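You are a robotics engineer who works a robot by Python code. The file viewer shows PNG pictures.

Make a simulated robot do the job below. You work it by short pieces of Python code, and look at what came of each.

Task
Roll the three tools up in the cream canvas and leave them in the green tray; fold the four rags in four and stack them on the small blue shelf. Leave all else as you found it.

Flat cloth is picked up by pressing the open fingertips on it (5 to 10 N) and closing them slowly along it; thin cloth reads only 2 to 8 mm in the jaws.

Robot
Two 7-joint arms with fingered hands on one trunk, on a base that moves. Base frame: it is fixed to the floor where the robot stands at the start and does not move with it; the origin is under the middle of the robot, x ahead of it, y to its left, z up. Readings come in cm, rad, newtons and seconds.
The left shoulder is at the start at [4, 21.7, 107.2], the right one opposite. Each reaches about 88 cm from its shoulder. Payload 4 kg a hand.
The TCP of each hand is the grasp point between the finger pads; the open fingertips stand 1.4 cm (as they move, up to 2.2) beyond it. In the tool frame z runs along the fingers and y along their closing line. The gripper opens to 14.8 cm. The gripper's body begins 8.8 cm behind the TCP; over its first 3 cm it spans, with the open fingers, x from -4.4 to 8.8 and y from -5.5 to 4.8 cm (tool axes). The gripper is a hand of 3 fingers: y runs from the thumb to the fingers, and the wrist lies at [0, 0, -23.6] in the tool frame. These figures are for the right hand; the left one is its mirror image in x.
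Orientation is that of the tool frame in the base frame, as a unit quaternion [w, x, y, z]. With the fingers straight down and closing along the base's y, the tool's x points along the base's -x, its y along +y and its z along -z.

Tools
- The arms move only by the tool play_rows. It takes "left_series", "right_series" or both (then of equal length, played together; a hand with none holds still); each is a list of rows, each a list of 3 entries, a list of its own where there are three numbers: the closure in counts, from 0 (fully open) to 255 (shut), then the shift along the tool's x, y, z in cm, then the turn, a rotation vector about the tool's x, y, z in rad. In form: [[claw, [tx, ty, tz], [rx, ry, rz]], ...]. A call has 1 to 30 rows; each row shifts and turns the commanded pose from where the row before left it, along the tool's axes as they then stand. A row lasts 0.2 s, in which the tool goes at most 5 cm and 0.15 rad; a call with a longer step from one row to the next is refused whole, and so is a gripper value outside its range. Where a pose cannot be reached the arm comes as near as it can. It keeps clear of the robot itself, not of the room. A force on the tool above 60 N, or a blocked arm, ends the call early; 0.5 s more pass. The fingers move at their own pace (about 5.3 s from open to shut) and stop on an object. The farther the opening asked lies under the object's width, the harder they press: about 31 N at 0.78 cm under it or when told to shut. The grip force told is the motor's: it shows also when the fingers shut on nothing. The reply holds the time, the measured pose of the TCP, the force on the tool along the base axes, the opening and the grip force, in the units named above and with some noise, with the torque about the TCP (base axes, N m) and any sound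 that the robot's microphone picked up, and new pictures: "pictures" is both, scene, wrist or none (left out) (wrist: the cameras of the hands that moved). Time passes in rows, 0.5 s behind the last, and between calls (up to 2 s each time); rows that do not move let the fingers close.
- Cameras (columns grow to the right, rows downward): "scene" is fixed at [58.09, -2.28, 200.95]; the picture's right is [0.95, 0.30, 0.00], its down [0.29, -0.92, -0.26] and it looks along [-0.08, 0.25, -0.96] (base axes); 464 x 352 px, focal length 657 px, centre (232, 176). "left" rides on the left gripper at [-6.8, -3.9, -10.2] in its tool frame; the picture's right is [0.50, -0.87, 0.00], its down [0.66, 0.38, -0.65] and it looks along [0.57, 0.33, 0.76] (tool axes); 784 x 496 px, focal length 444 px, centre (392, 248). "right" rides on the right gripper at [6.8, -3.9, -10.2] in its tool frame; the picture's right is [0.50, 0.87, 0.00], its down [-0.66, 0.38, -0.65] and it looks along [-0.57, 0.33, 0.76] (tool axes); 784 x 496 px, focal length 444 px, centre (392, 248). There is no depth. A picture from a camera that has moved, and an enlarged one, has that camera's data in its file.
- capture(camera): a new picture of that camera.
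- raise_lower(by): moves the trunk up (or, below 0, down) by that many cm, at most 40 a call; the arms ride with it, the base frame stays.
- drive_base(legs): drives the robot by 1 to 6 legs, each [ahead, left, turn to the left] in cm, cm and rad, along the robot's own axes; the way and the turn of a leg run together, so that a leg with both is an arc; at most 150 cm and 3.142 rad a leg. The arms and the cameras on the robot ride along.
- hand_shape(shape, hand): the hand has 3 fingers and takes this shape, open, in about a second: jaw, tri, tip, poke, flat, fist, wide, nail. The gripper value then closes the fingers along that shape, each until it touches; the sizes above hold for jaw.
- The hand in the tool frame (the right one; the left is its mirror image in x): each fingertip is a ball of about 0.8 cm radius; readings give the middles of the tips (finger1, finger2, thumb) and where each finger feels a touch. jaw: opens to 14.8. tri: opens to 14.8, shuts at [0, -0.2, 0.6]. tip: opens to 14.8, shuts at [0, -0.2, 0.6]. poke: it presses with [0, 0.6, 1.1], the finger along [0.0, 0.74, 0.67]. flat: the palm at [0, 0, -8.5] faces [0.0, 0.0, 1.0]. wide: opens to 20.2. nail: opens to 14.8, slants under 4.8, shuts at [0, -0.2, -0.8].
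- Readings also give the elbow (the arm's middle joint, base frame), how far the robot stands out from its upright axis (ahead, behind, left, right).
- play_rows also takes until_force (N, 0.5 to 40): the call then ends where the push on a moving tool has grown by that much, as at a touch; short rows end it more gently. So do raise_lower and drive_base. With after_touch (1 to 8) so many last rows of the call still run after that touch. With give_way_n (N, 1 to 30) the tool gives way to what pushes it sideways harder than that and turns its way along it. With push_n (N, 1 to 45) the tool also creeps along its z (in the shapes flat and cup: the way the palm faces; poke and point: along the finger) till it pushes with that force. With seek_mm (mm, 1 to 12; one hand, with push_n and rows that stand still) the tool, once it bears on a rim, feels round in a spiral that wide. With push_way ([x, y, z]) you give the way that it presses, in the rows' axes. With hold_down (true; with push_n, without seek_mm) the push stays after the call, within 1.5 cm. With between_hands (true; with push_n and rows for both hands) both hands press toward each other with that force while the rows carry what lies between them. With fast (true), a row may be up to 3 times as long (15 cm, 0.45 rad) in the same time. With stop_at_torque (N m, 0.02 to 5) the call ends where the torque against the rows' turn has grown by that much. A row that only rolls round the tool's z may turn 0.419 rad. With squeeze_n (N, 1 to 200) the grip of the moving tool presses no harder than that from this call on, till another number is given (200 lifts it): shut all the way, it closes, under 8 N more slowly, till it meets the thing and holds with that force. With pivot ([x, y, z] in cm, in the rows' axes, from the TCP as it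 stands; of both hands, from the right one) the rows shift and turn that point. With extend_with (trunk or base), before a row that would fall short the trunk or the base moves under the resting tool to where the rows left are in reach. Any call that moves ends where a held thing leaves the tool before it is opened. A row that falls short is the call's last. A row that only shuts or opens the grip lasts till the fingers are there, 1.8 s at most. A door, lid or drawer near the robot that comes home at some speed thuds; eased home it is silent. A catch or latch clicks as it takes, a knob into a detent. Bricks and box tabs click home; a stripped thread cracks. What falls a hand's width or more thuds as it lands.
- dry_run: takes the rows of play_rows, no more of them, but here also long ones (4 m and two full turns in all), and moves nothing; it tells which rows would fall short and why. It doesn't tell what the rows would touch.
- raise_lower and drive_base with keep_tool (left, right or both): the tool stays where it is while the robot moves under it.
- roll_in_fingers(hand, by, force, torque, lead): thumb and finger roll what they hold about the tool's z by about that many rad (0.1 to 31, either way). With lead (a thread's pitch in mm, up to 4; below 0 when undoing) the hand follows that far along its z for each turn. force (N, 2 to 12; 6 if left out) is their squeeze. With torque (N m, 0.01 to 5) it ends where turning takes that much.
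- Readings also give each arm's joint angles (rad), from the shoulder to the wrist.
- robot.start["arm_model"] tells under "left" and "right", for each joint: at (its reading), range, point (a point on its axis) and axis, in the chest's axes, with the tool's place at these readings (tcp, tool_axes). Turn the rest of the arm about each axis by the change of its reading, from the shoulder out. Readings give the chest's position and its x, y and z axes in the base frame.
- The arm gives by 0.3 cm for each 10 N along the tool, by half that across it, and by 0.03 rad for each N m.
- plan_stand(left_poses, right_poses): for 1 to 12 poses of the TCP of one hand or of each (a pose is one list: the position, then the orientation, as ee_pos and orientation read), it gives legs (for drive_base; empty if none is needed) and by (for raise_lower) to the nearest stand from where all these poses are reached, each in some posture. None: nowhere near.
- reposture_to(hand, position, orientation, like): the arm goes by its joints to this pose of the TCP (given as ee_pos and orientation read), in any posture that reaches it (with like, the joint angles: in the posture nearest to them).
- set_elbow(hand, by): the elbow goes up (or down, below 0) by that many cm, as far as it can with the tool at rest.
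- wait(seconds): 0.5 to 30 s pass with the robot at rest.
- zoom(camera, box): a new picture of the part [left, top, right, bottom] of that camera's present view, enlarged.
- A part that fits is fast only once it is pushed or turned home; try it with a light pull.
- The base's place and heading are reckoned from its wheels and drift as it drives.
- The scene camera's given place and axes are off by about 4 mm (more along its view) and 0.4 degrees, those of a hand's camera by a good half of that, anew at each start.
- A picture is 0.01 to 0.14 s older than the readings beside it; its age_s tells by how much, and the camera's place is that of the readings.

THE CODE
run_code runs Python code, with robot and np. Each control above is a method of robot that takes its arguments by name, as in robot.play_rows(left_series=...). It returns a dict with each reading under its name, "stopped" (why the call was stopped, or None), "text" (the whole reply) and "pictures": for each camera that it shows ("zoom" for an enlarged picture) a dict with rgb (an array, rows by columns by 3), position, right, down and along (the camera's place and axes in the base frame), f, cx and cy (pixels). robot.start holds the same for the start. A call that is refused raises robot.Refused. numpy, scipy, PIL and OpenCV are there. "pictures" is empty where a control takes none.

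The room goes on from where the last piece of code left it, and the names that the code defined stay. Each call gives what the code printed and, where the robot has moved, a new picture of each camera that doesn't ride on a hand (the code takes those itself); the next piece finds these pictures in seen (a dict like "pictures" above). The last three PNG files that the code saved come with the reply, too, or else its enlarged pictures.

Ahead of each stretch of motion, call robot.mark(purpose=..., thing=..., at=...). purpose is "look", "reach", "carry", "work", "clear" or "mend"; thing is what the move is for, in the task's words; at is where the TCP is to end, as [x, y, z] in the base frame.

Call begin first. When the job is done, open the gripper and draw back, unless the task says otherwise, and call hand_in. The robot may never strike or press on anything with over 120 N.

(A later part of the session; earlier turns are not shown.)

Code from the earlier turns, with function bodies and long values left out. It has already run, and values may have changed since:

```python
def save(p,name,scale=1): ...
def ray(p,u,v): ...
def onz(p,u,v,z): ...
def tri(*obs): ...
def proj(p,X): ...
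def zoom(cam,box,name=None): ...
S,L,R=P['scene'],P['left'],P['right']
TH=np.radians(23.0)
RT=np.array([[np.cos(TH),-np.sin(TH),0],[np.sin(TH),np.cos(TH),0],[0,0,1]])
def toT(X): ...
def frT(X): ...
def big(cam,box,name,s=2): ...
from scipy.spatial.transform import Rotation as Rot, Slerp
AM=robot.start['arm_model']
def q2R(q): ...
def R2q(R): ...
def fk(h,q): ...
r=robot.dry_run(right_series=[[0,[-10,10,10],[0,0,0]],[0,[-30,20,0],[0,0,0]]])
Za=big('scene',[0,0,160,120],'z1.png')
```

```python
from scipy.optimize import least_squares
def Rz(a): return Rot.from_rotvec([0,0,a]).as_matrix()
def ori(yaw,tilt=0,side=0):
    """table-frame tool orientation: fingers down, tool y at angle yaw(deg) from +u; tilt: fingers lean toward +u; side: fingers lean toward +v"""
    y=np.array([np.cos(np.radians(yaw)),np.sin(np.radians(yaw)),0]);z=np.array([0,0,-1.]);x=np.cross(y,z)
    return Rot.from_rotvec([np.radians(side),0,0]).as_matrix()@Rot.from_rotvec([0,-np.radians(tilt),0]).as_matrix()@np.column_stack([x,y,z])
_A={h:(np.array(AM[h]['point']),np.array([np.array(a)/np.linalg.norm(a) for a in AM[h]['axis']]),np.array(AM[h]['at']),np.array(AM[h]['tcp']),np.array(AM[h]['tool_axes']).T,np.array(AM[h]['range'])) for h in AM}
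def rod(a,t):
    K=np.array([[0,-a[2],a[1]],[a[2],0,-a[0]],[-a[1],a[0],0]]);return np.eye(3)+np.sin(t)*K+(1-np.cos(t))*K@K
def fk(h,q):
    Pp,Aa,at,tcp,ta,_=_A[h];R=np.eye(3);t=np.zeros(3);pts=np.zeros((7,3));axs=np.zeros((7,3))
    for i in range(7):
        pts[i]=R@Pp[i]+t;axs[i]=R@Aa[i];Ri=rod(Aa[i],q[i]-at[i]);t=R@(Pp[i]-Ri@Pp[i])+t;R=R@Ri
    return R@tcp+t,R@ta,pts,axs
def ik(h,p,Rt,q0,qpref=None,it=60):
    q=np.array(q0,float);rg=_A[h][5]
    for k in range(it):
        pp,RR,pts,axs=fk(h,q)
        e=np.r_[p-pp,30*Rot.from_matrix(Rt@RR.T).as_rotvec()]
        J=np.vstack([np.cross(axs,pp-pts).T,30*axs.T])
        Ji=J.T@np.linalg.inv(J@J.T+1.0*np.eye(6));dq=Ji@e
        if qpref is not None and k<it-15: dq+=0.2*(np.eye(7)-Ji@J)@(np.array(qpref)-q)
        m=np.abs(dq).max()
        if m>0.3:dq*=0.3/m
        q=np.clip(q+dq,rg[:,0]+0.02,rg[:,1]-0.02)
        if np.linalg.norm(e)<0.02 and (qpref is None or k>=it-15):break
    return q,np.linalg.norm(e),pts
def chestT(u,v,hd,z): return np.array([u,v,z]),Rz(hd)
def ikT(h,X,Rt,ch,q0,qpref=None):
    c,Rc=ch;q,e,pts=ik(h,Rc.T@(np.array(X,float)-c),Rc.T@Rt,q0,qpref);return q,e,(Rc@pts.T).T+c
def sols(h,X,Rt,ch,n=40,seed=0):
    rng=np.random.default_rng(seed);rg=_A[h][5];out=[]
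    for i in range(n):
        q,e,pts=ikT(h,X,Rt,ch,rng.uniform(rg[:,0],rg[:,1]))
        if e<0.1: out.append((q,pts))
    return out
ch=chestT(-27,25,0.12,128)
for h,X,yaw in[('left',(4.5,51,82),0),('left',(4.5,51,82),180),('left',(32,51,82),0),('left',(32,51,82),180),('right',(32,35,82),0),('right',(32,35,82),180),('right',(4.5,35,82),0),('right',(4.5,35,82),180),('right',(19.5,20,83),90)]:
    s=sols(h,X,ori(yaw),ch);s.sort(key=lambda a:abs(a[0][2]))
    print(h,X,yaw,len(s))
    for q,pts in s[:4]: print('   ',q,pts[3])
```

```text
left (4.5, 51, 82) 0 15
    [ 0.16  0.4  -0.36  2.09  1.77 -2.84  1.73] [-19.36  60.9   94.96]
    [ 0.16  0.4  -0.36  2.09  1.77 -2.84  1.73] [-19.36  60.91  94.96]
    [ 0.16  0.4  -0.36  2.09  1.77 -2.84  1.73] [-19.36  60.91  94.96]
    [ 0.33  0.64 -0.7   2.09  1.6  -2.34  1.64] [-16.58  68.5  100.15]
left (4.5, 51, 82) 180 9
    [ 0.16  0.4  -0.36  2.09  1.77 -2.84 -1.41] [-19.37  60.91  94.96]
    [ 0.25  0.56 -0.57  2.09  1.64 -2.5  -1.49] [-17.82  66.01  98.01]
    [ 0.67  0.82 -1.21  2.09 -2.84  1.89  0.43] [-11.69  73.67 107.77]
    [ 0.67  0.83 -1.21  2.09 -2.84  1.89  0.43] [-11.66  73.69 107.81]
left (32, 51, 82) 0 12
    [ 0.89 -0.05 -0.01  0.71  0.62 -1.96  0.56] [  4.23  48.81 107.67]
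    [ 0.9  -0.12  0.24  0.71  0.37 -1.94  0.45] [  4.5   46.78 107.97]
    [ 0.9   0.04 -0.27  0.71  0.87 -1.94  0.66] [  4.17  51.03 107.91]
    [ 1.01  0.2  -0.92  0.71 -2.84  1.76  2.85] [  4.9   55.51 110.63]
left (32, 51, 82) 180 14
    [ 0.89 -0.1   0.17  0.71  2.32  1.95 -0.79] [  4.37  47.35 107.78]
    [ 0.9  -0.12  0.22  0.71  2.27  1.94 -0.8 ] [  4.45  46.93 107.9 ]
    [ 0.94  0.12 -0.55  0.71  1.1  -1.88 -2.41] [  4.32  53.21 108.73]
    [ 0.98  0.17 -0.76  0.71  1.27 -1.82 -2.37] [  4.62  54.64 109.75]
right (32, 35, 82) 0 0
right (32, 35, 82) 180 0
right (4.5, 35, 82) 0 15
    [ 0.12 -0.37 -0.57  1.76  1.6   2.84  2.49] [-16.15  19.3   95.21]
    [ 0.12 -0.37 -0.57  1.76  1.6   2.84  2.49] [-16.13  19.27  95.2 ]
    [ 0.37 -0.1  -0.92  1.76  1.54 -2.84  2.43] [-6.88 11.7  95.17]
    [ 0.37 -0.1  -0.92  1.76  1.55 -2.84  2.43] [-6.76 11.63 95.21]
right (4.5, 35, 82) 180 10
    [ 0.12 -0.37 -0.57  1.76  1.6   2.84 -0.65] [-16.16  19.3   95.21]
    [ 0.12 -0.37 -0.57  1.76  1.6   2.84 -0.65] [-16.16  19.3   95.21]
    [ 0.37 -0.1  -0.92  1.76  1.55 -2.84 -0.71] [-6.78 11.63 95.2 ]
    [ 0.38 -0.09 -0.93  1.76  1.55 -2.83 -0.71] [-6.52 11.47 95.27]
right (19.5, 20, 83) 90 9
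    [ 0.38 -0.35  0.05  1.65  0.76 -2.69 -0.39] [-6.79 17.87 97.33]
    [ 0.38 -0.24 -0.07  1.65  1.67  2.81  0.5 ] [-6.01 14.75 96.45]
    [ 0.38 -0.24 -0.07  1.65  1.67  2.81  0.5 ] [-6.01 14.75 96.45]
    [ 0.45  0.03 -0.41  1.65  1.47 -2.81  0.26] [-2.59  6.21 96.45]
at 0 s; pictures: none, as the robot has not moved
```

```python
def vRx(a):
    c,s=np.cos(a),np.sin(a);o=np.ones_like(a);z=0*o;return np.stack([o,z,z,z,c,-s,z,s,c],-1).reshape(a.shape+(3,3))
def vRy(a):
    c,s=np.cos(a),np.sin(a);o=np.ones_like(a);z=0*o;return np.stack([c,z,s,z,o,z,-s,z,c],-1).reshape(a.shape+(3,3))
def vRz(a):
    c,s=np.cos(a),np.sin(a);o=np.ones_like(a);z=0*o;return np.stack([c,-s,z,s,c,z,z,z,o],-1).reshape(a.shape+(3,3))
def wrap(a): return (a+np.pi)%(2*np.pi)-np.pi
R0T=np.array([[0,1,0],[1,0,0],[0,0,-1.]]);EV=np.array([3.15,0,-36.5]);FV=np.array([-2.87,0,-27.8])
RG=np.array(AM['left']['range'])
def aik(h,X,Rt,ch,q3=np.linspace(-2.5,2.5,101),mar=0.03):
    c,Rc=ch;s=1 if h=='left' else -1
    Sh=np.array([3.49,21.65*s,0.1]);Rl=Rc.T@Rt;W=Rc.T@(np.array(X,float)-c)-23.57*Rl[:,2];d=W-Sh
    le,lf=np.linalg.norm(EV),np.linalg.norm(FV);cc=(d@d-le*le-lf*lf)/(2*le*lf)
    if abs(cc)>1:return np.zeros((0,7)),np.zeros((0,3))
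    q4=np.arccos(cc)+np.arctan2(3.15,36.5)+np.arctan2(2.87,27.8)
    R4=vRy(np.array(-q4));w0=EV+R4@FV;Q=[];E=[]
    R3=vRz(s*q3);w=R3@w0;rr=np.hypot(w[:,1],w[:,2]);ok=abs(d[1])<rr
    if not ok.any():return np.zeros((0,7)),np.zeros((0,3))
    R3,w,rr,q3=R3[ok],w[ok],rr[ok],q3[ok]
    for b in(1,-1):
        a2=wrap(b*np.arccos(d[1]/rr)-np.arctan2(w[:,2],w[:,1]));R2=vRx(a2);w2=np.einsum('nij,nj->ni',R2,w)
        q1=wrap(np.arctan2(d[0],-d[2])-np.arctan2(w2[:,0],-w2[:,2]));R13=vRy(-q1)@R2@R3
        M=np.transpose(R13@R4,(0,2,1))@Rl@R0T.T;c6=(M[:,2,2]-0.25)/0.75;ok2=abs(c6)<1;c6=np.clip(c6,-1,1)
        a6=np.array([0,-0.866,0.5*s])
        for b6 in(1,-1):
            q6=b6*np.arccos(c6);R6=Rot.from_rotvec(q6[:,None]*a6).as_matrix()
            a5=wrap(np.arctan2(M[:,1,2],M[:,0,2])-np.arctan2(R6[:,1,2],R6[:,0,2]))
            N=np.transpose(vRz(a5)@R6,(0,2,1))@M;q7=np.arctan2(N[:,1,0],N[:,0,0])
            q=np.stack([q1,s*a2,q3,q4+0*q1,s*a5,q6,q7],1);g=ok2&np.all((q>RG[:,0]+mar)&(q<RG[:,1]-mar),1)
            Q.append(q[g]);E.append(((R13@EV+Sh)@Rc.T+c)[g])
    return np.vstack(Q),np.vstack(E)
Q,E=aik('left',(32,51,82),ori(180),ch);print(len(Q),Q[30],E[30]);p_,R_,pts,_=fk('left',Q[30]);print(ch[1]@p_+ch[0],ch[1]@R_)
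Q,E=aik('right',(4.5,35,82),ori(180),ch);print(len(Q),Q[3],E[3]);p_,R_,pts,_=fk('right',Q[3]);print(ch[1]@p_+ch[0],ch[1]@R_)
def okn(h,X,Rt,ch):
    Q,E=aik(h,X,Rt,ch)
    g=(np.abs(Q[:,2])<1.7)&(E[:,2]>91)
    if h=='left': g&=(E[:,1]<51)&(Q[:,2]<0.5)
    return g.sum()
for (u0,v0,hd) in[(-27,25,.12),(-25,25,.2),(-25,22,.2),(-25,20,.25),(-25,18,.3),(-25,22,.3),(-25,26,.1)]:
  for z0 in[116,122,126,130,133]:
    ch=chestT(u0,v0,hd,z0)
    print((u0,v0,hd,z0),'L',[int(okn('left',(u,51,82),ori(180),ch)) for u in(4,8,14,20,26,32)],'R',[int(okn('right',(u,35,82),ori(180),ch)) for u in(4,8,14,20,26,32)])
```

```text
157 [ 1.04  0.22 -1.    0.71 -2.76  1.72 -0.26] [  5.05  55.93 111.11]
[32.18 51.21 82.16] [[ 0. -1.  0.]
 [-1. -0.  0.]
 [-0. -0. -1.]]
56 [ 1.55 -0.18 -2.35  1.76 -2.04  0.96 -1.9 ] [ 13.19  16.86 124.97]
[ 4.9  34.92 82.24] [[-0.62  0.79  0.  ]
 [ 0.79  0.62  0.  ]
 [-0.    0.   -1.  ]]
(-27, 25, 0.12, 116) L [0, 0, 0, 0, 2, 26] R [14, 16, 21, 28, 49, 50]
(-27, 25, 0.12, 122) L [0, 0, 0, 2, 24, 26] R [14, 18, 25, 45, 47, 51]
(-27, 25, 0.12, 126) L [0, 0, 4, 24, 26, 28] R [16, 22, 42, 45, 48, 0]
(-27, 25, 0.12, 130) L [4, 8, 22, 24, 26, 32] R [36, 39, 43, 44, 48, 0]
(-27, 25, 0.12, 133) L [18, 20, 24, 24, 26, 49] R [37, 38, 43, 45, 46, 0]
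(-25, 25, 0.2, 116) L [0, 0, 0, 0, 0, 28] R [12, 15, 19, 24, 32, 58]
(-25, 25, 0.2, 122) L [0, 0, 0, 0, 22, 28] R [12, 16, 24, 30, 52, 57]
(-25, 25, 0.2, 126) L [0, 0, 0, 20, 26, 30] R [15, 20, 30, 48, 53, 57]
(-25, 25, 0.2, 130) L [4, 6, 20, 24, 28, 32] R [37, 41, 45, 49, 54, 61]
(-25, 25, 0.2, 133) L [20, 20, 20, 26, 28, 37] R [39, 40, 44, 50, 53, 65]
(-25, 22, 0.2, 116) L [0, 0, 0, 0, 2, 30] R [12, 15, 19, 26, 37, 53]
(-25, 22, 0.2, 122) L [0, 0, 0, 2, 28, 32] R [12, 18, 24, 36, 50, 54]
(-25, 22, 0.2, 126) L [0, 0, 2, 26, 30, 36] R [17, 23, 42, 46, 49, 53]
(-25, 22, 0.2, 130) L [4, 10, 24, 28, 30, 37] R [36, 38, 41, 45, 50, 56]
(-25, 22, 0.2, 133) L [22, 24, 27, 28, 32, 73] R [35, 38, 42, 46, 49, 0]
(-25, 20, 0.25, 116) L [0, 0, 0, 0, 6, 36] R [13, 16, 21, 26, 37, 55]
(-25, 20, 0.25, 122) L [0, 0, 0, 6, 32, 39] R [15, 18, 25, 39, 49, 56]
(-25, 20, 0.25, 126) L [0, 0, 6, 30, 34, 41] R [17, 23, 42, 45, 50, 55]
(-25, 20, 0.25, 130) L [6, 16, 26, 32, 36, 74] R [36, 37, 43, 46, 49, 62]
(-25, 20, 0.25, 133) L [24, 26, 29, 31, 36, 0] R [35, 39, 43, 46, 51, 0]
(-25, 18, 0.3, 116) L [0, 0, 0, 0, 14, 42] R [14, 16, 21, 25, 39, 57]
(-25, 18, 0.3, 122) L [0, 0, 0, 10, 36, 46] R [14, 20, 25, 47, 51, 58]
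(-25, 18, 0.3, 126) L [0, 2, 8, 34, 38, 74] R [19, 24, 42, 47, 51, 59]
(-25, 18, 0.3, 130) L [12, 28, 31, 33, 39, 0] R [36, 38, 43, 46, 52, 0]
(-25, 18, 0.3, 133) L [28, 28, 30, 34, 38, 0] R [34, 38, 42, 47, 53, 0]
(-25, 22, 0.3, 116) L [0, 0, 0, 0, 4, 36] R [14, 16, 20, 26, 33, 62]
(-25, 22, 0.3, 122) L [0, 0, 0, 4, 28, 39] R [13, 18, 23, 33, 56, 62]
(-25, 22, 0.3, 126) L [0, 0, 4, 26, 32, 44] R [16, 22, 30, 51, 56, 64]
(-25, 22, 0.3, 130) L [6, 16, 22, 26, 36, 0] R [39, 41, 47, 50, 56, 64]
(-25, 22, 0.3, 133) L [24, 24, 26, 30, 37, 0] R [38, 42, 46, 51, 57, 72]
(-25, 26, 0.1, 116) L [0, 0, 0, 0, 0, 14] R [12, 14, 19, 24, 35, 50]
(-25, 26, 0.1, 122) L [0, 0, 0, 0, 12, 24] R [12, 16, 21, 33, 48, 50]
(-25, 26, 0.1, 126) L [0, 0, 0, 10, 24, 24] R [15, 20, 31, 44, 47, 49]
(-25, 26, 0.1, 130) L [4, 6, 20, 24, 24, 26] R [36, 37, 41, 44, 46, 46]
(-25, 26, 0.1, 133) L [18, 18, 20, 24, 24, 28] R [38, 39, 41, 44, 47, 0]
at 0 s; pictures: none, as the robot has not moved
```

```python
_aik0=aik
def aik(h,*a,**k):
    Q,E=_aik0(h,*a,**k)
    if h=='right': Q=Q.copy();Q[:,6]*=-1
    return Q,E
ST=dict(robot.start)
def upd(r,show=True):
    for k,v in r.items():
        if k not in('pictures',): ST[k]=v
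    if show: status(r)
    return r
def pose(h): return toT(ST[h+'_ee_pos']),RT.T@q2R(ST[h+'_orientation'])
def chest(): return toT(ST['chest position']),RT.T@np.array(ST['chest axes']).T
def status(r=None):
    if r is not None and r.get('stopped'): print('STOPPED:',r['stopped'])
    if r is not None:
        for k in r:
            if k not in robot.start and k not in('pictures','text'): print('  *',k,r[k])
    for h in('left','right'):
        p,R_=pose(h)
        print(h[0].upper(),'p',p,'z',R_[:,2],'y',R_[:,1],'open',ST[h+'_opening'],'grip',ST[h+'_finger_force'],'F',RT.T@np.array(ST[h+'_ft_force']),'elb',toT(ST[h+'_elbow']),'q',np.array(ST[h+'_joint angles']))
    b=ST['robot x, y, heading'];print('t',ST['time'],'base',toT([b[0],b[1],0])[:2],round(b[2]-TH,3),'chest z',ST['chest position'][2])
def mark(purpose,thing,X): robot.mark(purpose=purpose,thing=thing,at=[float(x) for x in frT(X)])
def cap(c,name=None,s=None):
    r=robot.capture(camera=c);p=r['pictures'][c]
    if name: save(p,name,s or (2 if c=='scene' else 1.4))
    return p
status()
robot.mark(purpose='reach',thing='the three tools',at=[38.3,1.7,125.7])
r=upd(robot.raise_lower(by=23,keep_tool='left'))
R1=cap('right','r.png');S1=cap('scene','s.png')
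```

```text
L p [17.12 47.62 97.97] z [-0.  0. -1.] y [0.39 0.92 0.  ] open 14.79 grip 0.0 F [0. 0. 0.] elb [  4.55  24.79 111.5 ] q [ 1.66 -0.13  1.2   1.7   0.43  2.52  2.11]
R p [ -4.37   9.01 102.71] z [-0.  0. -1.] y [ 0.39  0.92 -0.  ] open 14.79 grip 0.1 F [0. 0. 0.] elb [-14.91 -15.94 119.4 ] q [ 1.89  0.18 -1.32  1.8  -1.99  2.24  2.47]
t 0.0 base [-39.83  22.66] -0.399 chest z 107.1
L p [17.1  47.63 97.87] z [-0. -0. -1.] y [ 0.39  0.92 -0.  ] open 14.79 grip 0.0 F [ 0.92 -0.39  0.1 ] elb [  0.69  26.97 112.  ] q [ 1.02 -0.12  1.14  1.76  1.01  2.62  2.22]
R p [ -4.34   8.99 125.57] z [-0. -0. -1.] y [ 0.39  0.92 -0.  ] open 14.79 grip 0.1 F [0.17 0.15 0.2 ] elb [-14.91 -15.94 142.3 ] q [ 1.89  0.18 -1.32  1.8  -1.99  2.24  2.47]
t 3.9 base [-39.83  22.66] -0.399 chest z 129.93
at 4 s; pictures: scene, r.png, s.png
```

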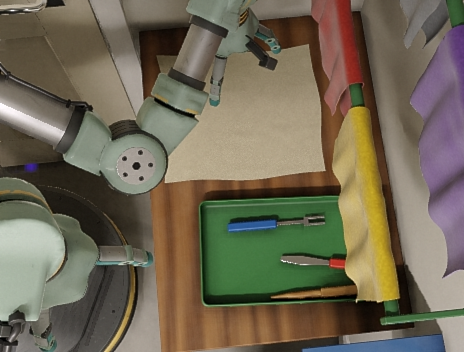

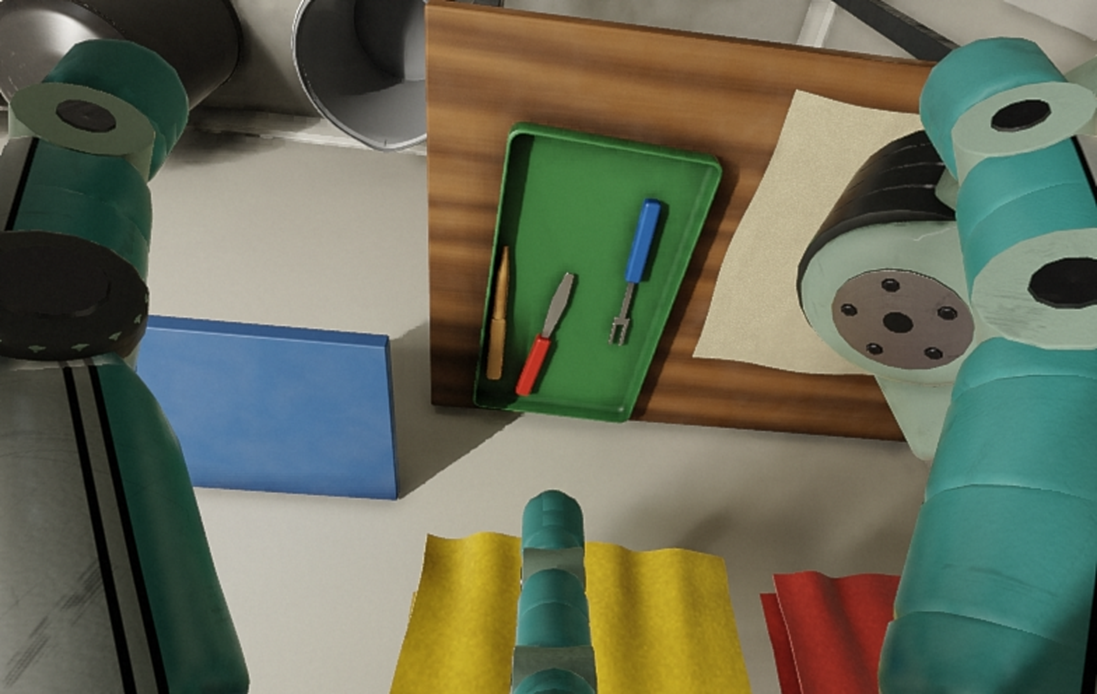

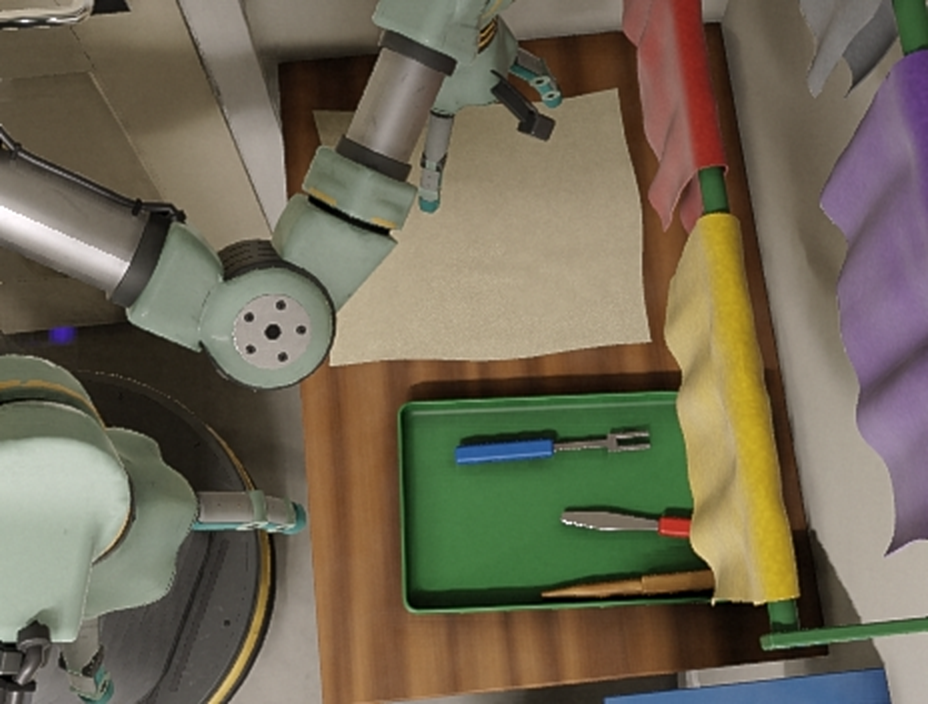

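```python
def triT(*o):
    x,e=tri(*o);return toT(x),e
print('yellow FR',triT((S,713/2,603/2),(R1,428/1.4,535/1.4)))
print('red FR',triT((S,666/2,229/2),(R1,774/1.4,574/1.4)))
print('red BR',triT((S,689/2,233/2),(R1,761/1.4,594/1.4)))
print('shelf FL',triT((S,606/2,699/2),(R1,386/1.4,346/1.4)),triT((R,306/1.4,612/1.4),(R1,386/1.4,346/1.4)))
print('shelf BL',triT((S,883/2,670/2),(R1,394/1.4,498/1.4)))
print('canvas NR',triT((S1,329/2,366/2),(R1,797/1.4,90/1.4)),triT((R,918/1.4,229/1.4),(R1,797/1.4,90/1.4)))
print('canvas FR',triT((S1,651/2,342/2),(R1,693/1.4,357/1.4)),triT((R,738/1.4,529/1.4),(R1,693/1.4,357/1.4)))
Zr2=zoom('right',[310,70,550,310],'z1.png')
Zr3=zoom('right',[270,340,660,496],'z2.png')
```

```text
yellow FR (array([ 30.16,   3.42, 109.17]), [0.43, 0.43])
red FR (array([ 30.27,  30.3 , 110.61]), [0.36, 0.36])
red BR (array([ 31.7 ,  29.51, 111.53]), [0.37, 0.37])
shelf FL (array([23.55, -2.16, 95.43]), [0.52, 0.52]) (array([23.01, -1.45, 96.22]), [0.03, 0.03])
shelf BL (array([45.27, -2.25, 95.49]), [0.37, 0.37])
canvas NR (array([ 2.71, 29.9 , 83.2 ]), [0.49, 0.49]) (array([ 2.9 , 30.78, 82.2 ]), [0.08, 0.08])
canvas FR (array([32.97, 29.59, 82.27]), [0.54, 0.54]) (array([33.24, 30.25, 81.95]), [0.04, 0.04])
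at 4 s; pictures: z1.png, z2.png
```

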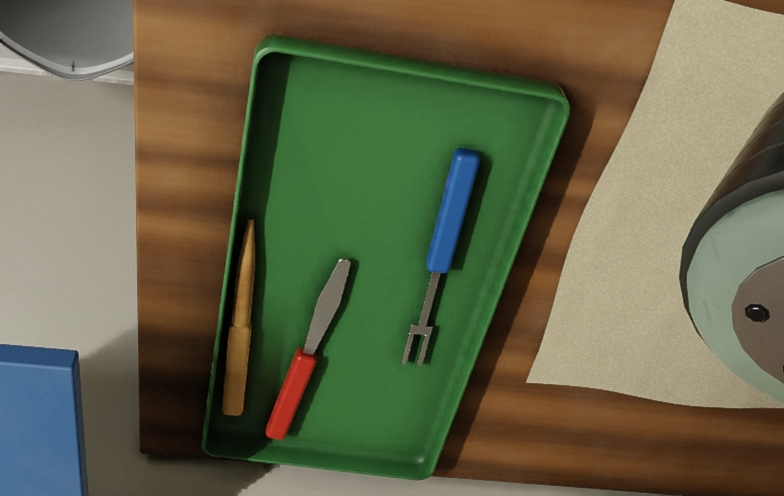

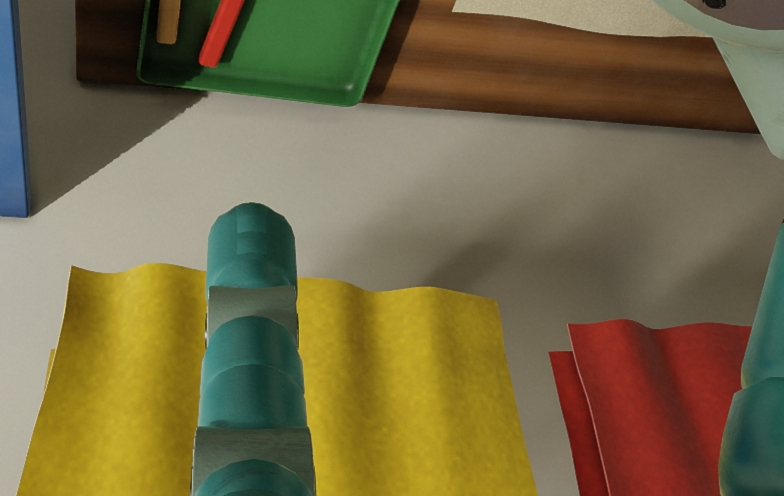

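```python
BOX={'wallL':([-200,62,0],[200,100,300]),'wallB':([45.3,-200,0],[100,200,300]),'table':([0,0,78],[45,62,81.8]),'handle':([-28,55.5,97],[-11,62,105]),
     'ragsLow':([28.3,0,109],[34,60,125]),'ragsUp':([35,0,127],[42,60,145]),'shelf':([23,-45,93],[45,-1.5,96]),'bracket':([29,-1.5,120],[45,1,146])}
def bdist(p,b):
    lo,hi=np.array(b[0]),np.array(b[1]);d=np.maximum(np.maximum(lo-p,p-hi),0);n=np.linalg.norm(d,axis=-1)
    return np.where(n>0,n,-np.min(np.minimum(p-lo,hi-p),axis=-1))
def handsph(h,op):
    s=1 if h=='right' else -1;f=op/14.8;tx=0.7+6.4*f;ty=0.4+3.7*f;th=-0.8-7.4*f
    o=[([tx,ty,.6],.8),([-tx,ty,.6],.8),([0,th,.6],.8),([(tx+4.5)/2,(ty+2.6)/2,-4],1.3),([-(tx+4.5)/2,(ty+2.6)/2,-4],1.3),([0,(th-5)/2,-4],1.3),
       ([0,0,-12],5),([0,0,-17],4.5),([0,0,-23.6],5.7),([6.8*s,-3.9,-11],2.2)]
    return np.array([a for a,b in o]),np.array([b for a,b in o])
def spheres(h,q,ch,op):
    c,Rc=ch;p,R_,pts,_=fk(h,q);p=Rc@p+c;R_=Rc@R_;pts=pts@Rc.T+c
    hp,hr=handsph(h,op);C=[*(hp@R_.T+p)];Rr=list(hr);N=['tip']*3+['fing']*3+['body','body','wrist','cam']
    for t in(.25,.5,.75): C.append(pts[3]*(1-t)+pts[5]*t);Rr.append(4.8);N.append('fore')
    C.append(pts[3]);Rr.append(7.3);N.append('elbow')
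    for t in(0,.33,.66): C.append(pts[1]*(1-t)+pts[3]*t);Rr.append(6);N.append('upper')
    return np.array(C),np.array(Rr),N,p,R_
def clear(h,q,ch,op,lim=3,skip=()):
    C,Rr,N,p,R_=spheres(h,q,ch,op);out={}
    for n,b in BOX.items():
        if n in skip: continue
        d=bdist(C,b)-Rr
        if n in('table','shelf'): d[:3]=9
        i=d.argmin()
        if d[i]<lim: out[n]=(N[i],round(float(d[i]),1))
    return out
def Q_(h): return np.array(ST[h+'_joint angles'])
chF=chestT(-25,21.5,0.22,130)
for tl,X in[(15,(5,50,92)),(20,(8,50,92)),(25,(10,50,94))]:
  for c_,nm in[(chest(),'now'),(chF,'final')]:
    Q,E=aik('left',X,ori(180,tl),c_);g=(Q[:,5]>0)&(Q[:,2]>-1)&(Q[:,2]<1.3)&(Q[:,1]<1.5)
    print(tl,X,nm)
    for q,e in list(zip(Q[g],E[g]))[::4]: print('   ',q,e,clear('left',q,c_,14.8))
```

```text
15 (5, 50, 92) now
    [-0.17  1.5  -0.4   2.32 -2.69  1.35  0.97] [-11.78  73.42 125.65] {'wallL': ('elbow', -18.7)}
    [-0.33  1.45 -0.2   2.32 -2.7   1.41  0.9 ] [-12.71  73.63 124.13] {'wallL': ('elbow', -18.9)}
    [-0.41  1.29  0.    2.32 -2.77  1.6   0.69] [-15.35  73.58 119.44] {'wallL': ('elbow', -18.9)}
    [ 0.64 -0.23  1.25  2.32  1.34  2.82 -2.41] [ -9.7   26.99 101.44] {}
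15 (5, 50, 92) final
    [ 0.29  0.65 -0.55  2.39  2.83  2.48 -0.26] [-20.06  66.15 102.09] {'wallL': ('elbow', -11.5), 'handle': ('fore', -4.4)}
20 (8, 50, 92) now
    [ 0.17  1.5  -0.75  2.27 -2.76  1.29  1.02] [-10.99  73.01 125.63] {'wallL': ('elbow', -18.3)}
    [-0.01  1.48 -0.55  2.27 -2.76  1.32  0.99] [-11.43  73.14 124.93] {'wallL': ('elbow', -18.4)}
    [-0.18  1.44 -0.35  2.27 -2.77  1.36  0.93] [-12.18  73.3  123.7 ] {'wallL': ('elbow', -18.6)}
    [-0.31  1.35 -0.15  2.27 -2.8   1.46  0.8 ] [-13.73  73.39 121.02] {'wallL': ('elbow', -18.7)}
    [-0.05  0.38  0.5   2.27  2.43  2.67 -0.92] [-21.35  54.25  96.55] {'wallL': ('elbow', 0.6), 'handle': ('elbow', -5.9)}
    [ 0.6  -0.22  1.2   2.27  1.6   2.67 -2.16] [-10.43  27.88 100.57] {}
20 (8, 50, 92) final
    [ 0.27  0.59 -0.5   2.35  2.81  2.38 -0.28] [-19.92  64.44 100.81] {'wallL': ('elbow', -9.8), 'handle': ('fore', -5.6)}
    [ 0.18  0.4  -0.3   2.35  2.49  2.63 -0.72] [-20.61  58.52  97.23] {'wallL': ('elbow', -3.8), 'handle': ('elbow', -7.6)}
25 (10, 50, 94) now
    [-0.08  1.5  -0.45  2.29 -2.82  1.32  1.02] [-11.51  73.28 125.64] {'wallL': ('elbow', -18.6)}
    [-0.24  1.45 -0.25  2.29 -2.83  1.36  0.96] [-12.28  73.45 124.27] {'wallL': ('elbow', -18.7)}
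    [-0.03  0.4   0.5   2.29  2.53  2.56 -0.81] [-20.43  54.67  96.92] {'wallL': ('elbow', 0.1), 'handle': ('elbow', -6.4)}
    [ 0.54 -0.17  1.1   2.29  1.66  2.75 -2.09] [-11.16  30.07  99.29] {}
25 (10, 50, 94) final
    [ 0.3   0.6  -0.5   2.37  2.83  2.31 -0.23] [-19.04  64.75 101.24] {'wallL': ('elbow', -10.1), 'handle': ('fore', -5.0)}
    [ 0.21  0.41 -0.3   2.37  2.55  2.54 -0.64] [-19.61  58.83  97.56] {'wallL': ('elbow', -4.1), 'handle': ('elbow', -7.9)}
    [ 0.16  0.17 -0.1   2.37  2.14  2.82 -1.19] [-19.07  50.96  94.99] {'handle': ('elbow', -2.3)}
at 4 s; pictures: none, as the robot has not moved
```

```python
def cnt(op): return float(np.clip(255*(1-op/14.8),0,255))
CL={'left':0.,'right':0.}
def dense(p0,R0,wps,blend=0.5,n=40):
    """wps: list of (p,R). smooth path with rounded corners; returns function of s in [0,len(wps)]"""
    Ps=[np.array(p0,float)]+[np.array(w[0],float) for w in wps];Rs=[R0]
    for w in wps: Rs.append(w[1] if w[1] is not None else Rs[-1])
    N=len(wps);ss=np.linspace(0,N,N*n+1);sl=Slerp(np.arange(N+1),Rot.from_matrix(np.array(Rs)));PP=[];RR=[]
    lin=lambda s:np.array([np.interp(s,np.arange(N+1),np.array(Ps)[:,i]) for i in range(3)])
    for s in ss:
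        k=int(round(s));b=blend
        if 0<k<N and abs(s-k)<b and b>0:
            t=(s-k+b)/(2*b);PP.append((1-t)**2*lin(k-b)+2*t*(1-t)*Ps[k]+t*t*lin(k+b))
        else: PP.append(lin(s))
    return ss,np.array(PP),sl
def plan(spec,v=3.5,w=0.13,blend=0.4,nmin=2,start=None):
    """spec: hand -> list of (p,R,closure or None), same length for both hands"""
    D={};cost=None
    for h,wps in spec.items():
        p0,R0=(start or {}).get(h) or pose(h);ss,PP,sl=dense(p0,R0,wps,blend);RR=sl(ss)
        c=np.maximum(np.linalg.norm(np.diff(PP,axis=0),axis=1)/v,(RR[:-1].inv()*RR[1:]).magnitude()/w)
        cost=c if cost is None else np.maximum(cost,c)
        cl=[CL[h]]
        for wp in wps: cl.append(wp[2] if len(wp)>2 and wp[2] is not None else cl[-1])
        D[h]=(PP,sl,cl)
    cum=np.r_[0,np.cumsum(cost+1e-6)];T=cum[-1]
    n=max(nmin,int(np.ceil(T))+1);wt=np.ones(n)
    if n>=4: wt[0]=wt[-1]=0.5
    tt=np.r_[0,np.cumsum(wt)]/wt.sum()*T;sq=np.interp(tt,cum,ss);out={}
    for h,(PP,sl,cl) in D.items():
        ps=np.array([np.interp(sq,ss,PP[:,i]) for i in range(3)]).T;Rs=sl(np.clip(sq,0,ss[-1])).as_matrix()
        cs=[cl[min(len(cl)-1,int(np.ceil(s-1e-9)))] for s in sq]
        rows=[[int(round(cs[i+1])),[float(x) for x in Rs[i].T@(ps[i+1]-ps[i])],[float(x) for x in Rot.from_matrix(Rs[i].T@Rs[i+1]).as_rotvec()]] for i in range(n)]
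        out[h]=dict(rows=rows,ps=ps,Rs=Rs,cs=cs)
    return out
def simq(h,ps,Rs,chs,q=None):
    q=Q_(h) if q is None else q;out=[]
    for i,(p,R_) in enumerate(zip(ps,Rs)):
        c=chs[i] if isinstance(chs,list) else chs
        q,e,pts=ikT(h,p,R_,c,q);out.append((q.copy(),e,pts[3],c))
    return out
def check(pl,lim=2.5,every=0,skip=(),dry=True,ch=None,q0=None):
    sims={}
    for h,d in pl.items():
        sm=simq(h,d['ps'],d['Rs'],ch or chest(),(q0 or {}).get(h));sims[h]=sm;worst={}
        for i,(q,e,el,c) in enumerate(sm):
            op=14.8*(1-d['cs'][i]/255)
            cl=clear(h,q,c,op,lim,skip)
            for k,vv in cl.items():
                if k not in worst or vv[1]<worst[k][1]: worst[k]=(*vv,i)
            if every and i%every==0: print('  ',i,q,el,round(e,2),cl)
        print(h,len(d['rows']),'rows; end q',sm[-1][0],'elb',sm[-1][2],'maxerr',round(max(s[1] for s in sm),2),'close:',worst)
    if dry:
        kw={h+'_series':d['rows'][:30] for h,d in pl.items()}
        t=robot.dry_run(**kw)['text'];print('dry:',[l for l in t.split('\n') if 'fingertips' not in l])
    return sims
def run(pl,show=True,**kw):
    n=len(next(iter(pl.values()))['rows']);k=int(np.ceil(n/30));m=int(np.ceil(n/k))
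    for i in range(0,n,m):
        r=robot.play_rows(**{h+'_series':d['rows'][i:i+m] for h,d in pl.items()},**kw);upd(r,False)
        for h,d in pl.items(): CL[h]=d['rows'][i:i+m][-1][0]
        if r['stopped']: break
    if show: status(r)
    return r
def leg(u,v,hd):
    b=ST['robot x, y, heading'];tgt=frT([u,v,0])[:2];ph=hd+TH-b[2];D=Rz(b[2])[:2,:2].T@(tgt-np.array(b[:2]))
    if abs(ph)<1e-4: return [float(D[0]),float(D[1]),0.]
    V=np.array([[np.sin(ph),-(1-np.cos(ph))],[1-np.cos(ph),np.sin(ph)]])/ph;a=np.linalg.solve(V,D);return [float(a[0]),float(a[1]),float(ph)]
# test of min-norm against the seen raise
q=np.array(robot.start['left_joint angles']);p,R_=pose('left');c=chest()
print(simq('left',[p]*20,[R_]*20,[(c[0]-[0,0,22.8*(1-t)],c[1]) for t in np.linspace(0,1,20)],q)[-1][:3])
pl=plan({'left':[((9,50,88),ori(180,12),cnt(5))]});sm=check(pl,every=3)
q=sm['left'][-1][0];b0=np.array([-39.83,22.66,-0.399]);b1=np.array([-26,19,0.24])
for q_,e,el,c in simq('left',[pl['left']['ps'][-1]]*11,[pl['left']['Rs'][-1]]*11,[chestT(*(b0+(b1-b0)*t),130) for t in np.linspace(0,1,11)],q): print(q_,el,round(e,2),clear('left',q_,c,5))
print(leg(-26,19,0.24))
```

```text
(array([ 1.01, -0.11,  1.12,  1.74,  1.01,  2.63,  2.23]), np.float64(0.00022345018549127366), array([  0.71,  27.3 , 111.67]))
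   0 [ 1.01 -0.11  1.13  1.74  1.02  2.62  2.23] [  0.73  27.23 111.75] 0.02 {}
   3 [ 0.94 -0.1   1.12  1.8   1.02  2.73  2.44] [ -0.39  27.98 109.6 ] 0.0 {}
   6 [ 0.85 -0.1   1.11  1.88  1.04  2.84  2.71] [ -2.2   28.85 106.89] 0.01 {}
   9 [ 0.76 -0.1   1.11  1.95  1.12  2.84  2.98] [ -4.38  29.51 104.37] 3.28 {}
   12 [ 0.67 -0.09  1.1   1.99  1.09  2.84  2.98] [ -6.46  30.77 102.11] 14.56 {}
   15 [ 0.63 -0.09  1.15  2.02  1.    2.84  2.98] [ -7.39  31.33 101.23] 24.17 {'wallL': ('fing', 2.5)}
left 17 rows; end q [ 0.63 -0.09  1.2   2.03  0.95  2.84  2.98] elb [ -7.48  31.37 101.15] maxerr 28.38 close: {'wallL': ('fing', 1.7, 17)}
dry: ['left hand would fall short: row 9, 10, 11, 12, 13, 14, 15, 16, 17 (row 9: joint 6, 7 at its end (1 is at the shoulder); short by 0.4 cm and 0.052 rad; another posture of the arm reaches the last pose; with extend_with the robot looks for a place from which the rows are in reach)']
[ 0.63 -0.1   1.18  2.02  0.94  2.84  2.98] [ -7.77  31.67 101.24] 28.86 {'wallL': ('fing', 1.5)}
[ 0.62 -0.15  1.13  2.04  0.94  2.84  2.98] [ -7.76  31.66 101.24] 28.83 {'wallL': ('fing', 1.5)}
[ 0.61 -0.19  1.08  2.04  0.94  2.84  2.98] [ -7.75  31.66 101.24] 28.82 {'wallL': ('fing', 1.5)}
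[ 0.6  -0.23  1.02  2.05  0.94  2.84  2.98] [ -7.75  31.66 101.24] 28.81 {'wallL': ('fing', 1.5)}
[ 0.58 -0.27  0.97  2.05  0.93  2.84  2.98] [ -7.74  31.65 101.23] 28.8 {'wallL': ('fing', 1.5)}
[ 0.57 -0.31  0.91  2.05  0.93  2.84  2.98] [ -7.72  31.64 101.23] 28.77 {'wallL': ('fing', 1.5)}
[ 0.55 -0.34  0.86  2.05  0.94  2.84  2.98] [ -7.69  31.6  101.22] 28.72 {'wallL': ('fing', 1.5)}
[ 0.53 -0.37  0.8   2.05  0.94  2.84  2.98] [ -7.65  31.56 101.2 ] 28.65 {'wallL': ('fing', 1.6)}
[ 0.52 -0.38  0.76  2.05  0.92  2.84  2.98] [ -7.15  32.15 101.27] 28.26 {'wallL': ('fing', 0.5)}
[ 0.53 -0.38  0.74  2.05  0.88  2.84  2.98] [ -6.48  33.11 101.37] 27.86 {'wallL': ('fing', -1.2)}
[ 0.53 -0.38  0.71  2.06  0.85  2.84  2.98] [ -5.92  34.02 101.45] 27.7 {'wallL': ('fing', -2.7)}
[14.324355936287049, -2.5861640459574886, 0.6394257279586958]
at 4 s; pictures: scene
```

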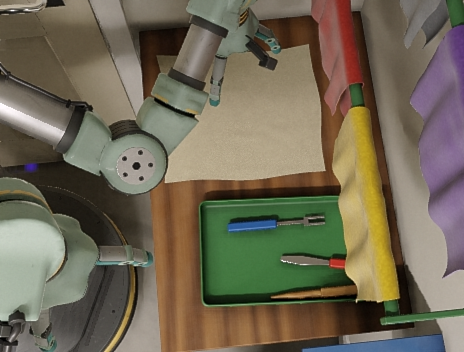

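```python
pl=plan({'left':[((10,50,88),ori(0,10),cnt(5))]});sm=check(pl,every=3)
q=sm['left'][-1][0];b0=np.array([-39.83,22.66,-0.399]);b1=np.array([-26,19,0.24])
for q_,e,el,c in simq('left',[pl['left']['ps'][-1]]*11,[pl['left']['Rs'][-1]]*11,[chestT(*(b0+(b1-b0)*t),130) for t in np.linspace(0,1,11)],q): print(q_,el,round(e,2),clear('left',q_,c,5))
for t in np.linspace(0,1,6):
    c=chestT(*(b0+(b1-b0)*t),130);print(clear('right',Q_('right'),c,14.8,8),spheres('right',Q_('right'),c,14.8)[3])
Q,E=aik('left',(10,50,88),ori(0,10),c);g=(Q[:,5]>0)&(np.abs(Q[:,2])<1)
for q,e in zip(Q[g],E[g]): print(q,e,clear('left',q,c,5))
```

```text
0 [ 1.01 -0.11  1.13  1.74  1.02  2.62  2.23] [  0.73  27.23 111.75] 0.02 {}
   3 [ 0.93 -0.14  1.14  1.84  1.16  2.54  1.99] [ -1.23  26.71 109.32] 0.0 {}
   6 [ 0.84 -0.18  1.18  1.93  1.34  2.46  1.67] [ -3.75  26.49 106.55] 0.0 {}
   9 [ 0.74 -0.2   1.22  2.    1.52  2.41  1.35] [ -6.42  26.84 103.88] 0.0 {}
left 11 rows; end q [ 0.69 -0.2   1.24  2.02  1.61  2.41  1.18] elb [ -7.85  27.28 102.54] maxerr 0.02 close: {}
dry: ['every row is in reach']
[ 0.68 -0.21  1.23  2.02  1.62  2.39  1.2 ] [ -8.22  27.47 102.65] 0.01 {}
[ 0.68 -0.27  1.2   2.03  1.62  2.37  1.2 ] [ -8.03  27.25 102.94] 0.0 {}
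[ 0.68 -0.32  1.16  2.03  1.62  2.36  1.2 ] [ -7.83  27.01 103.26] 0.0 {}
[ 0.67 -0.37  1.12  2.04  1.62  2.33  1.2 ] [ -7.6   26.76 103.59] 0.0 {}
[ 0.59 -0.38  0.99  2.04  1.61  2.42  1.21] [ -8.61  27.92 102.24] 0.07 {}
[ 0.52 -0.38  0.86  2.04  1.6   2.5   1.21] [ -9.58  29.11 101.02] 0.02 {}
[ 0.47 -0.38  0.75  2.04  1.59  2.56  1.21] [-10.22  30.03 100.2 ] 0.02 {}
[ 0.42 -0.38  0.65  2.04  1.58  2.61  1.21] [-10.67  30.74  99.61] 0.02 {}
[ 0.39 -0.38  0.57  2.04  1.58  2.65  1.2 ] [-10.98  31.29  99.17] 0.02 {}
[ 0.36 -0.38  0.49  2.04  1.57  2.68  1.19] [-11.18  31.7   98.83] 0.02 {}
[ 0.33 -0.38  0.42  2.03  1.57  2.71  1.18] [-11.29  31.99  98.56] 0.02 {}
{} [ -4.94   9.57 126.1 ]
{} [ -0.79  13.4  126.1 ]
{} [  2.77  17.36 126.1 ]
{} [  5.72  21.38 126.1 ]
{} [  8.07  25.39 126.1 ]
{'bracket': ('elbow', 5.2)} [  9.81  29.31 126.1 ]
[ 0.35  0.48 -0.45  2.03  2.77  2.46  2.59] [-17.95  59.19  99.94] {'wallL': ('elbow', -4.5), 'handle': ('elbow', -10.1)}
[ 0.33  0.43 -0.4   2.03  2.68  2.52  2.49] [-18.04  57.9   99.16] {'wallL': ('elbow', -3.2), 'handle': ('elbow', -9.5)}
[ 0.31  0.39 -0.35  2.03  2.58  2.59  2.39] [-18.07  56.51  98.42] {'wallL': ('elbow', -1.8), 'handle': ('elbow', -8.3)}
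[ 0.29  0.34 -0.3   2.03  2.48  2.65  2.27] [-18.06  55.04  97.74] {'wallL': ('elbow', -0.3), 'handle': ('elbow', -6.8)}
[ 0.28  0.3  -0.25  2.03  2.37  2.72  2.15] [-17.98  53.48  97.13] {'wallL': ('elbow', 1.2), 'handle': ('elbow', -5.3)}
[ 0.26  0.25 -0.2   2.03  2.24  2.8   2.01] [-17.84  51.84  96.59] {'wallL': ('elbow', 2.9), 'handle': ('elbow', -3.6)}
[ 0.31 -0.33  0.35  2.03  1.57  2.78  1.2 ] [-12.23  33.56  97.73] {}
at 4 s; pictures: scene
```

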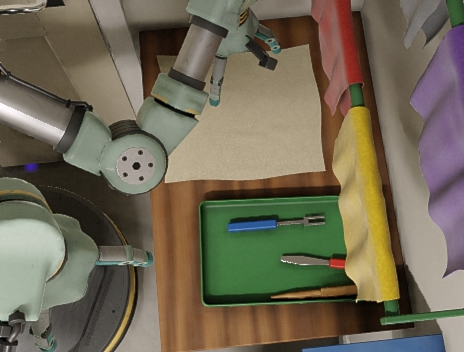

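```python
mark('reach','cream canvas',(10,50,88))
pl=plan({'left':[((10,50,88),ori(0,10),cnt(5))]},v=3,w=0.11)
r=run(pl)
mark('reach','the three tools',(9.8,29.3,126))
r=upd(robot.drive_base(legs=[leg(-26,19,0.24)],keep_tool='left'))
print(ST['stands out'])
R2=cap('right','r.png');L2=cap('left','l.png');S2=cap('scene')
```

```text
* left joints allow a turn about the tool's z of [4.189, -1.745]
L p [ 9.95 49.99 88.21] z [ 0.17  0.01 -0.98] y [0.98 0.   0.17] open 4.9 grip 0.0 F [1.34 0.08 1.3 ] elb [ -7.34  26.47 103.6 ] q [ 0.72 -0.22  1.29  2.05  1.61  2.37  1.16]
R p [ -4.34   9.01 125.68] z [-0. -0. -1.] y [ 0.39  0.92 -0.  ] open 14.79 grip 0.1 F [-0.81  0.13 -0.1 ] elb [-14.91 -15.94 142.4 ] q [ 1.89  0.18 -1.32  1.8  -1.99  2.24  2.47]
t 7.5 base [-39.83  22.66] -0.399 chest z 130.09
  * cut short leg 1
L p [ 9.88 50.06 88.26] z [ 0.17  0.   -0.98] y [ 0.98 -0.    0.17] open 4.9 grip 0.2 F [0.88 0.28 0.6 ] elb [ -7.01  26.22 103.9 ] q [ 0.72 -0.27  1.25  2.05  1.61  2.35  1.15]
R p [ -2.05  10.91 125.77] z [-0. -0. -1.] y [ 0.32  0.95 -0.  ] open 14.79 grip 0.1 F [-0.75  0.54  0.5 ] elb [-10.64 -14.82 142.5 ] q [ 1.89  0.18 -1.32  1.8  -1.99  2.24  2.47]
t 9.0 base [-38.87  21.69] -0.325 chest z 130.09
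[46.0, 28.0, 49.0, 31.0]
at 9 s; pictures: scene, r.png, l.png
```

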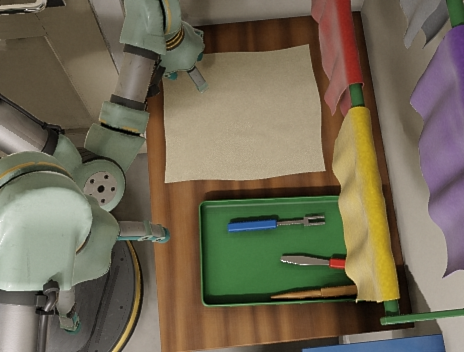

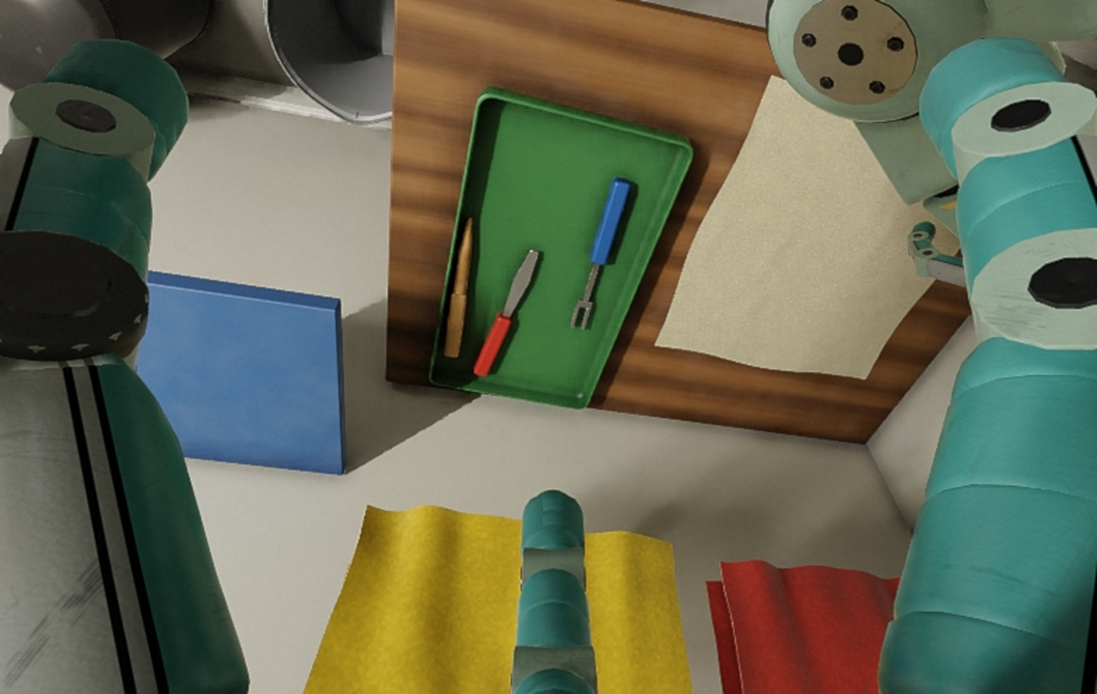

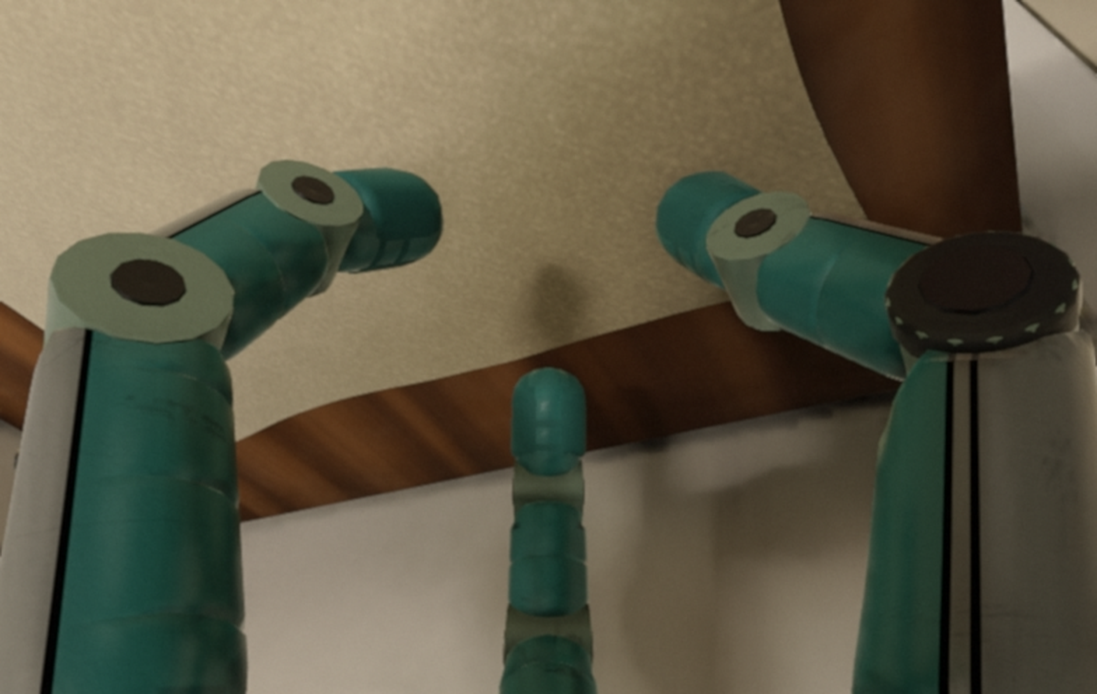

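```python
print(r['text'])
```

```text
time: 9.0
left_ee_pos: [35.33, 45.04, 88.26]
left_orientation: [0.047, 0.55, 0.831, 0.074]
left_ft_force: [0.7, 0.6, 0.6]
left_moment: [-0.1, 0.14, 0.0]
left_opening: 4.9
left_finger_force: 0.2
left_shape: jaw
left_fingertips: [[-2.86, 1.67, 0.53], [2.84, 1.54, 0.59], [0.08, -3.33, 0.57]]
left_joint angles: [0.724, -0.272, 1.251, 2.051, 1.607, 2.347, 1.147]
left_elbow: [29.1, 16.5, 103.9]
right_ee_pos: [39.65, 4.34, 125.77]
right_orientation: [-0.001, -0.036, 0.999, -0.001]
right_ft_force: [-0.9, 0.2, 0.5]
right_moment: [-0.05, -0.13, -0.03]
right_opening: 14.79
right_finger_force: 0.1
right_shape: jaw
right_fingertips: [[7.12, 4.06, 0.61], [-7.03, 4.16, 0.64], [0.02, -8.2, 0.57]]
right_joint angles: [1.894, 0.182, -1.318, 1.796, -1.986, 2.241, 2.468]
right_elbow: [41.8, -22.7, 142.5]
trunk travel left (down, up): [-47.1, 3.4]
robot x, y, heading: [1.54, -0.12, 0.076]
stands out: [46.0, 28.0, 49.0, 31.0]
chest position: [2.18, -0.06, 130.09]
chest axes: [[0.9972, 0.0742, -0.0036], [-0.0742, 0.9972, -0.0007], [0.0035, 0.001, 1.0]]
cut short: leg 1
at 9 s; pictures: none, as the robot has not moved
```

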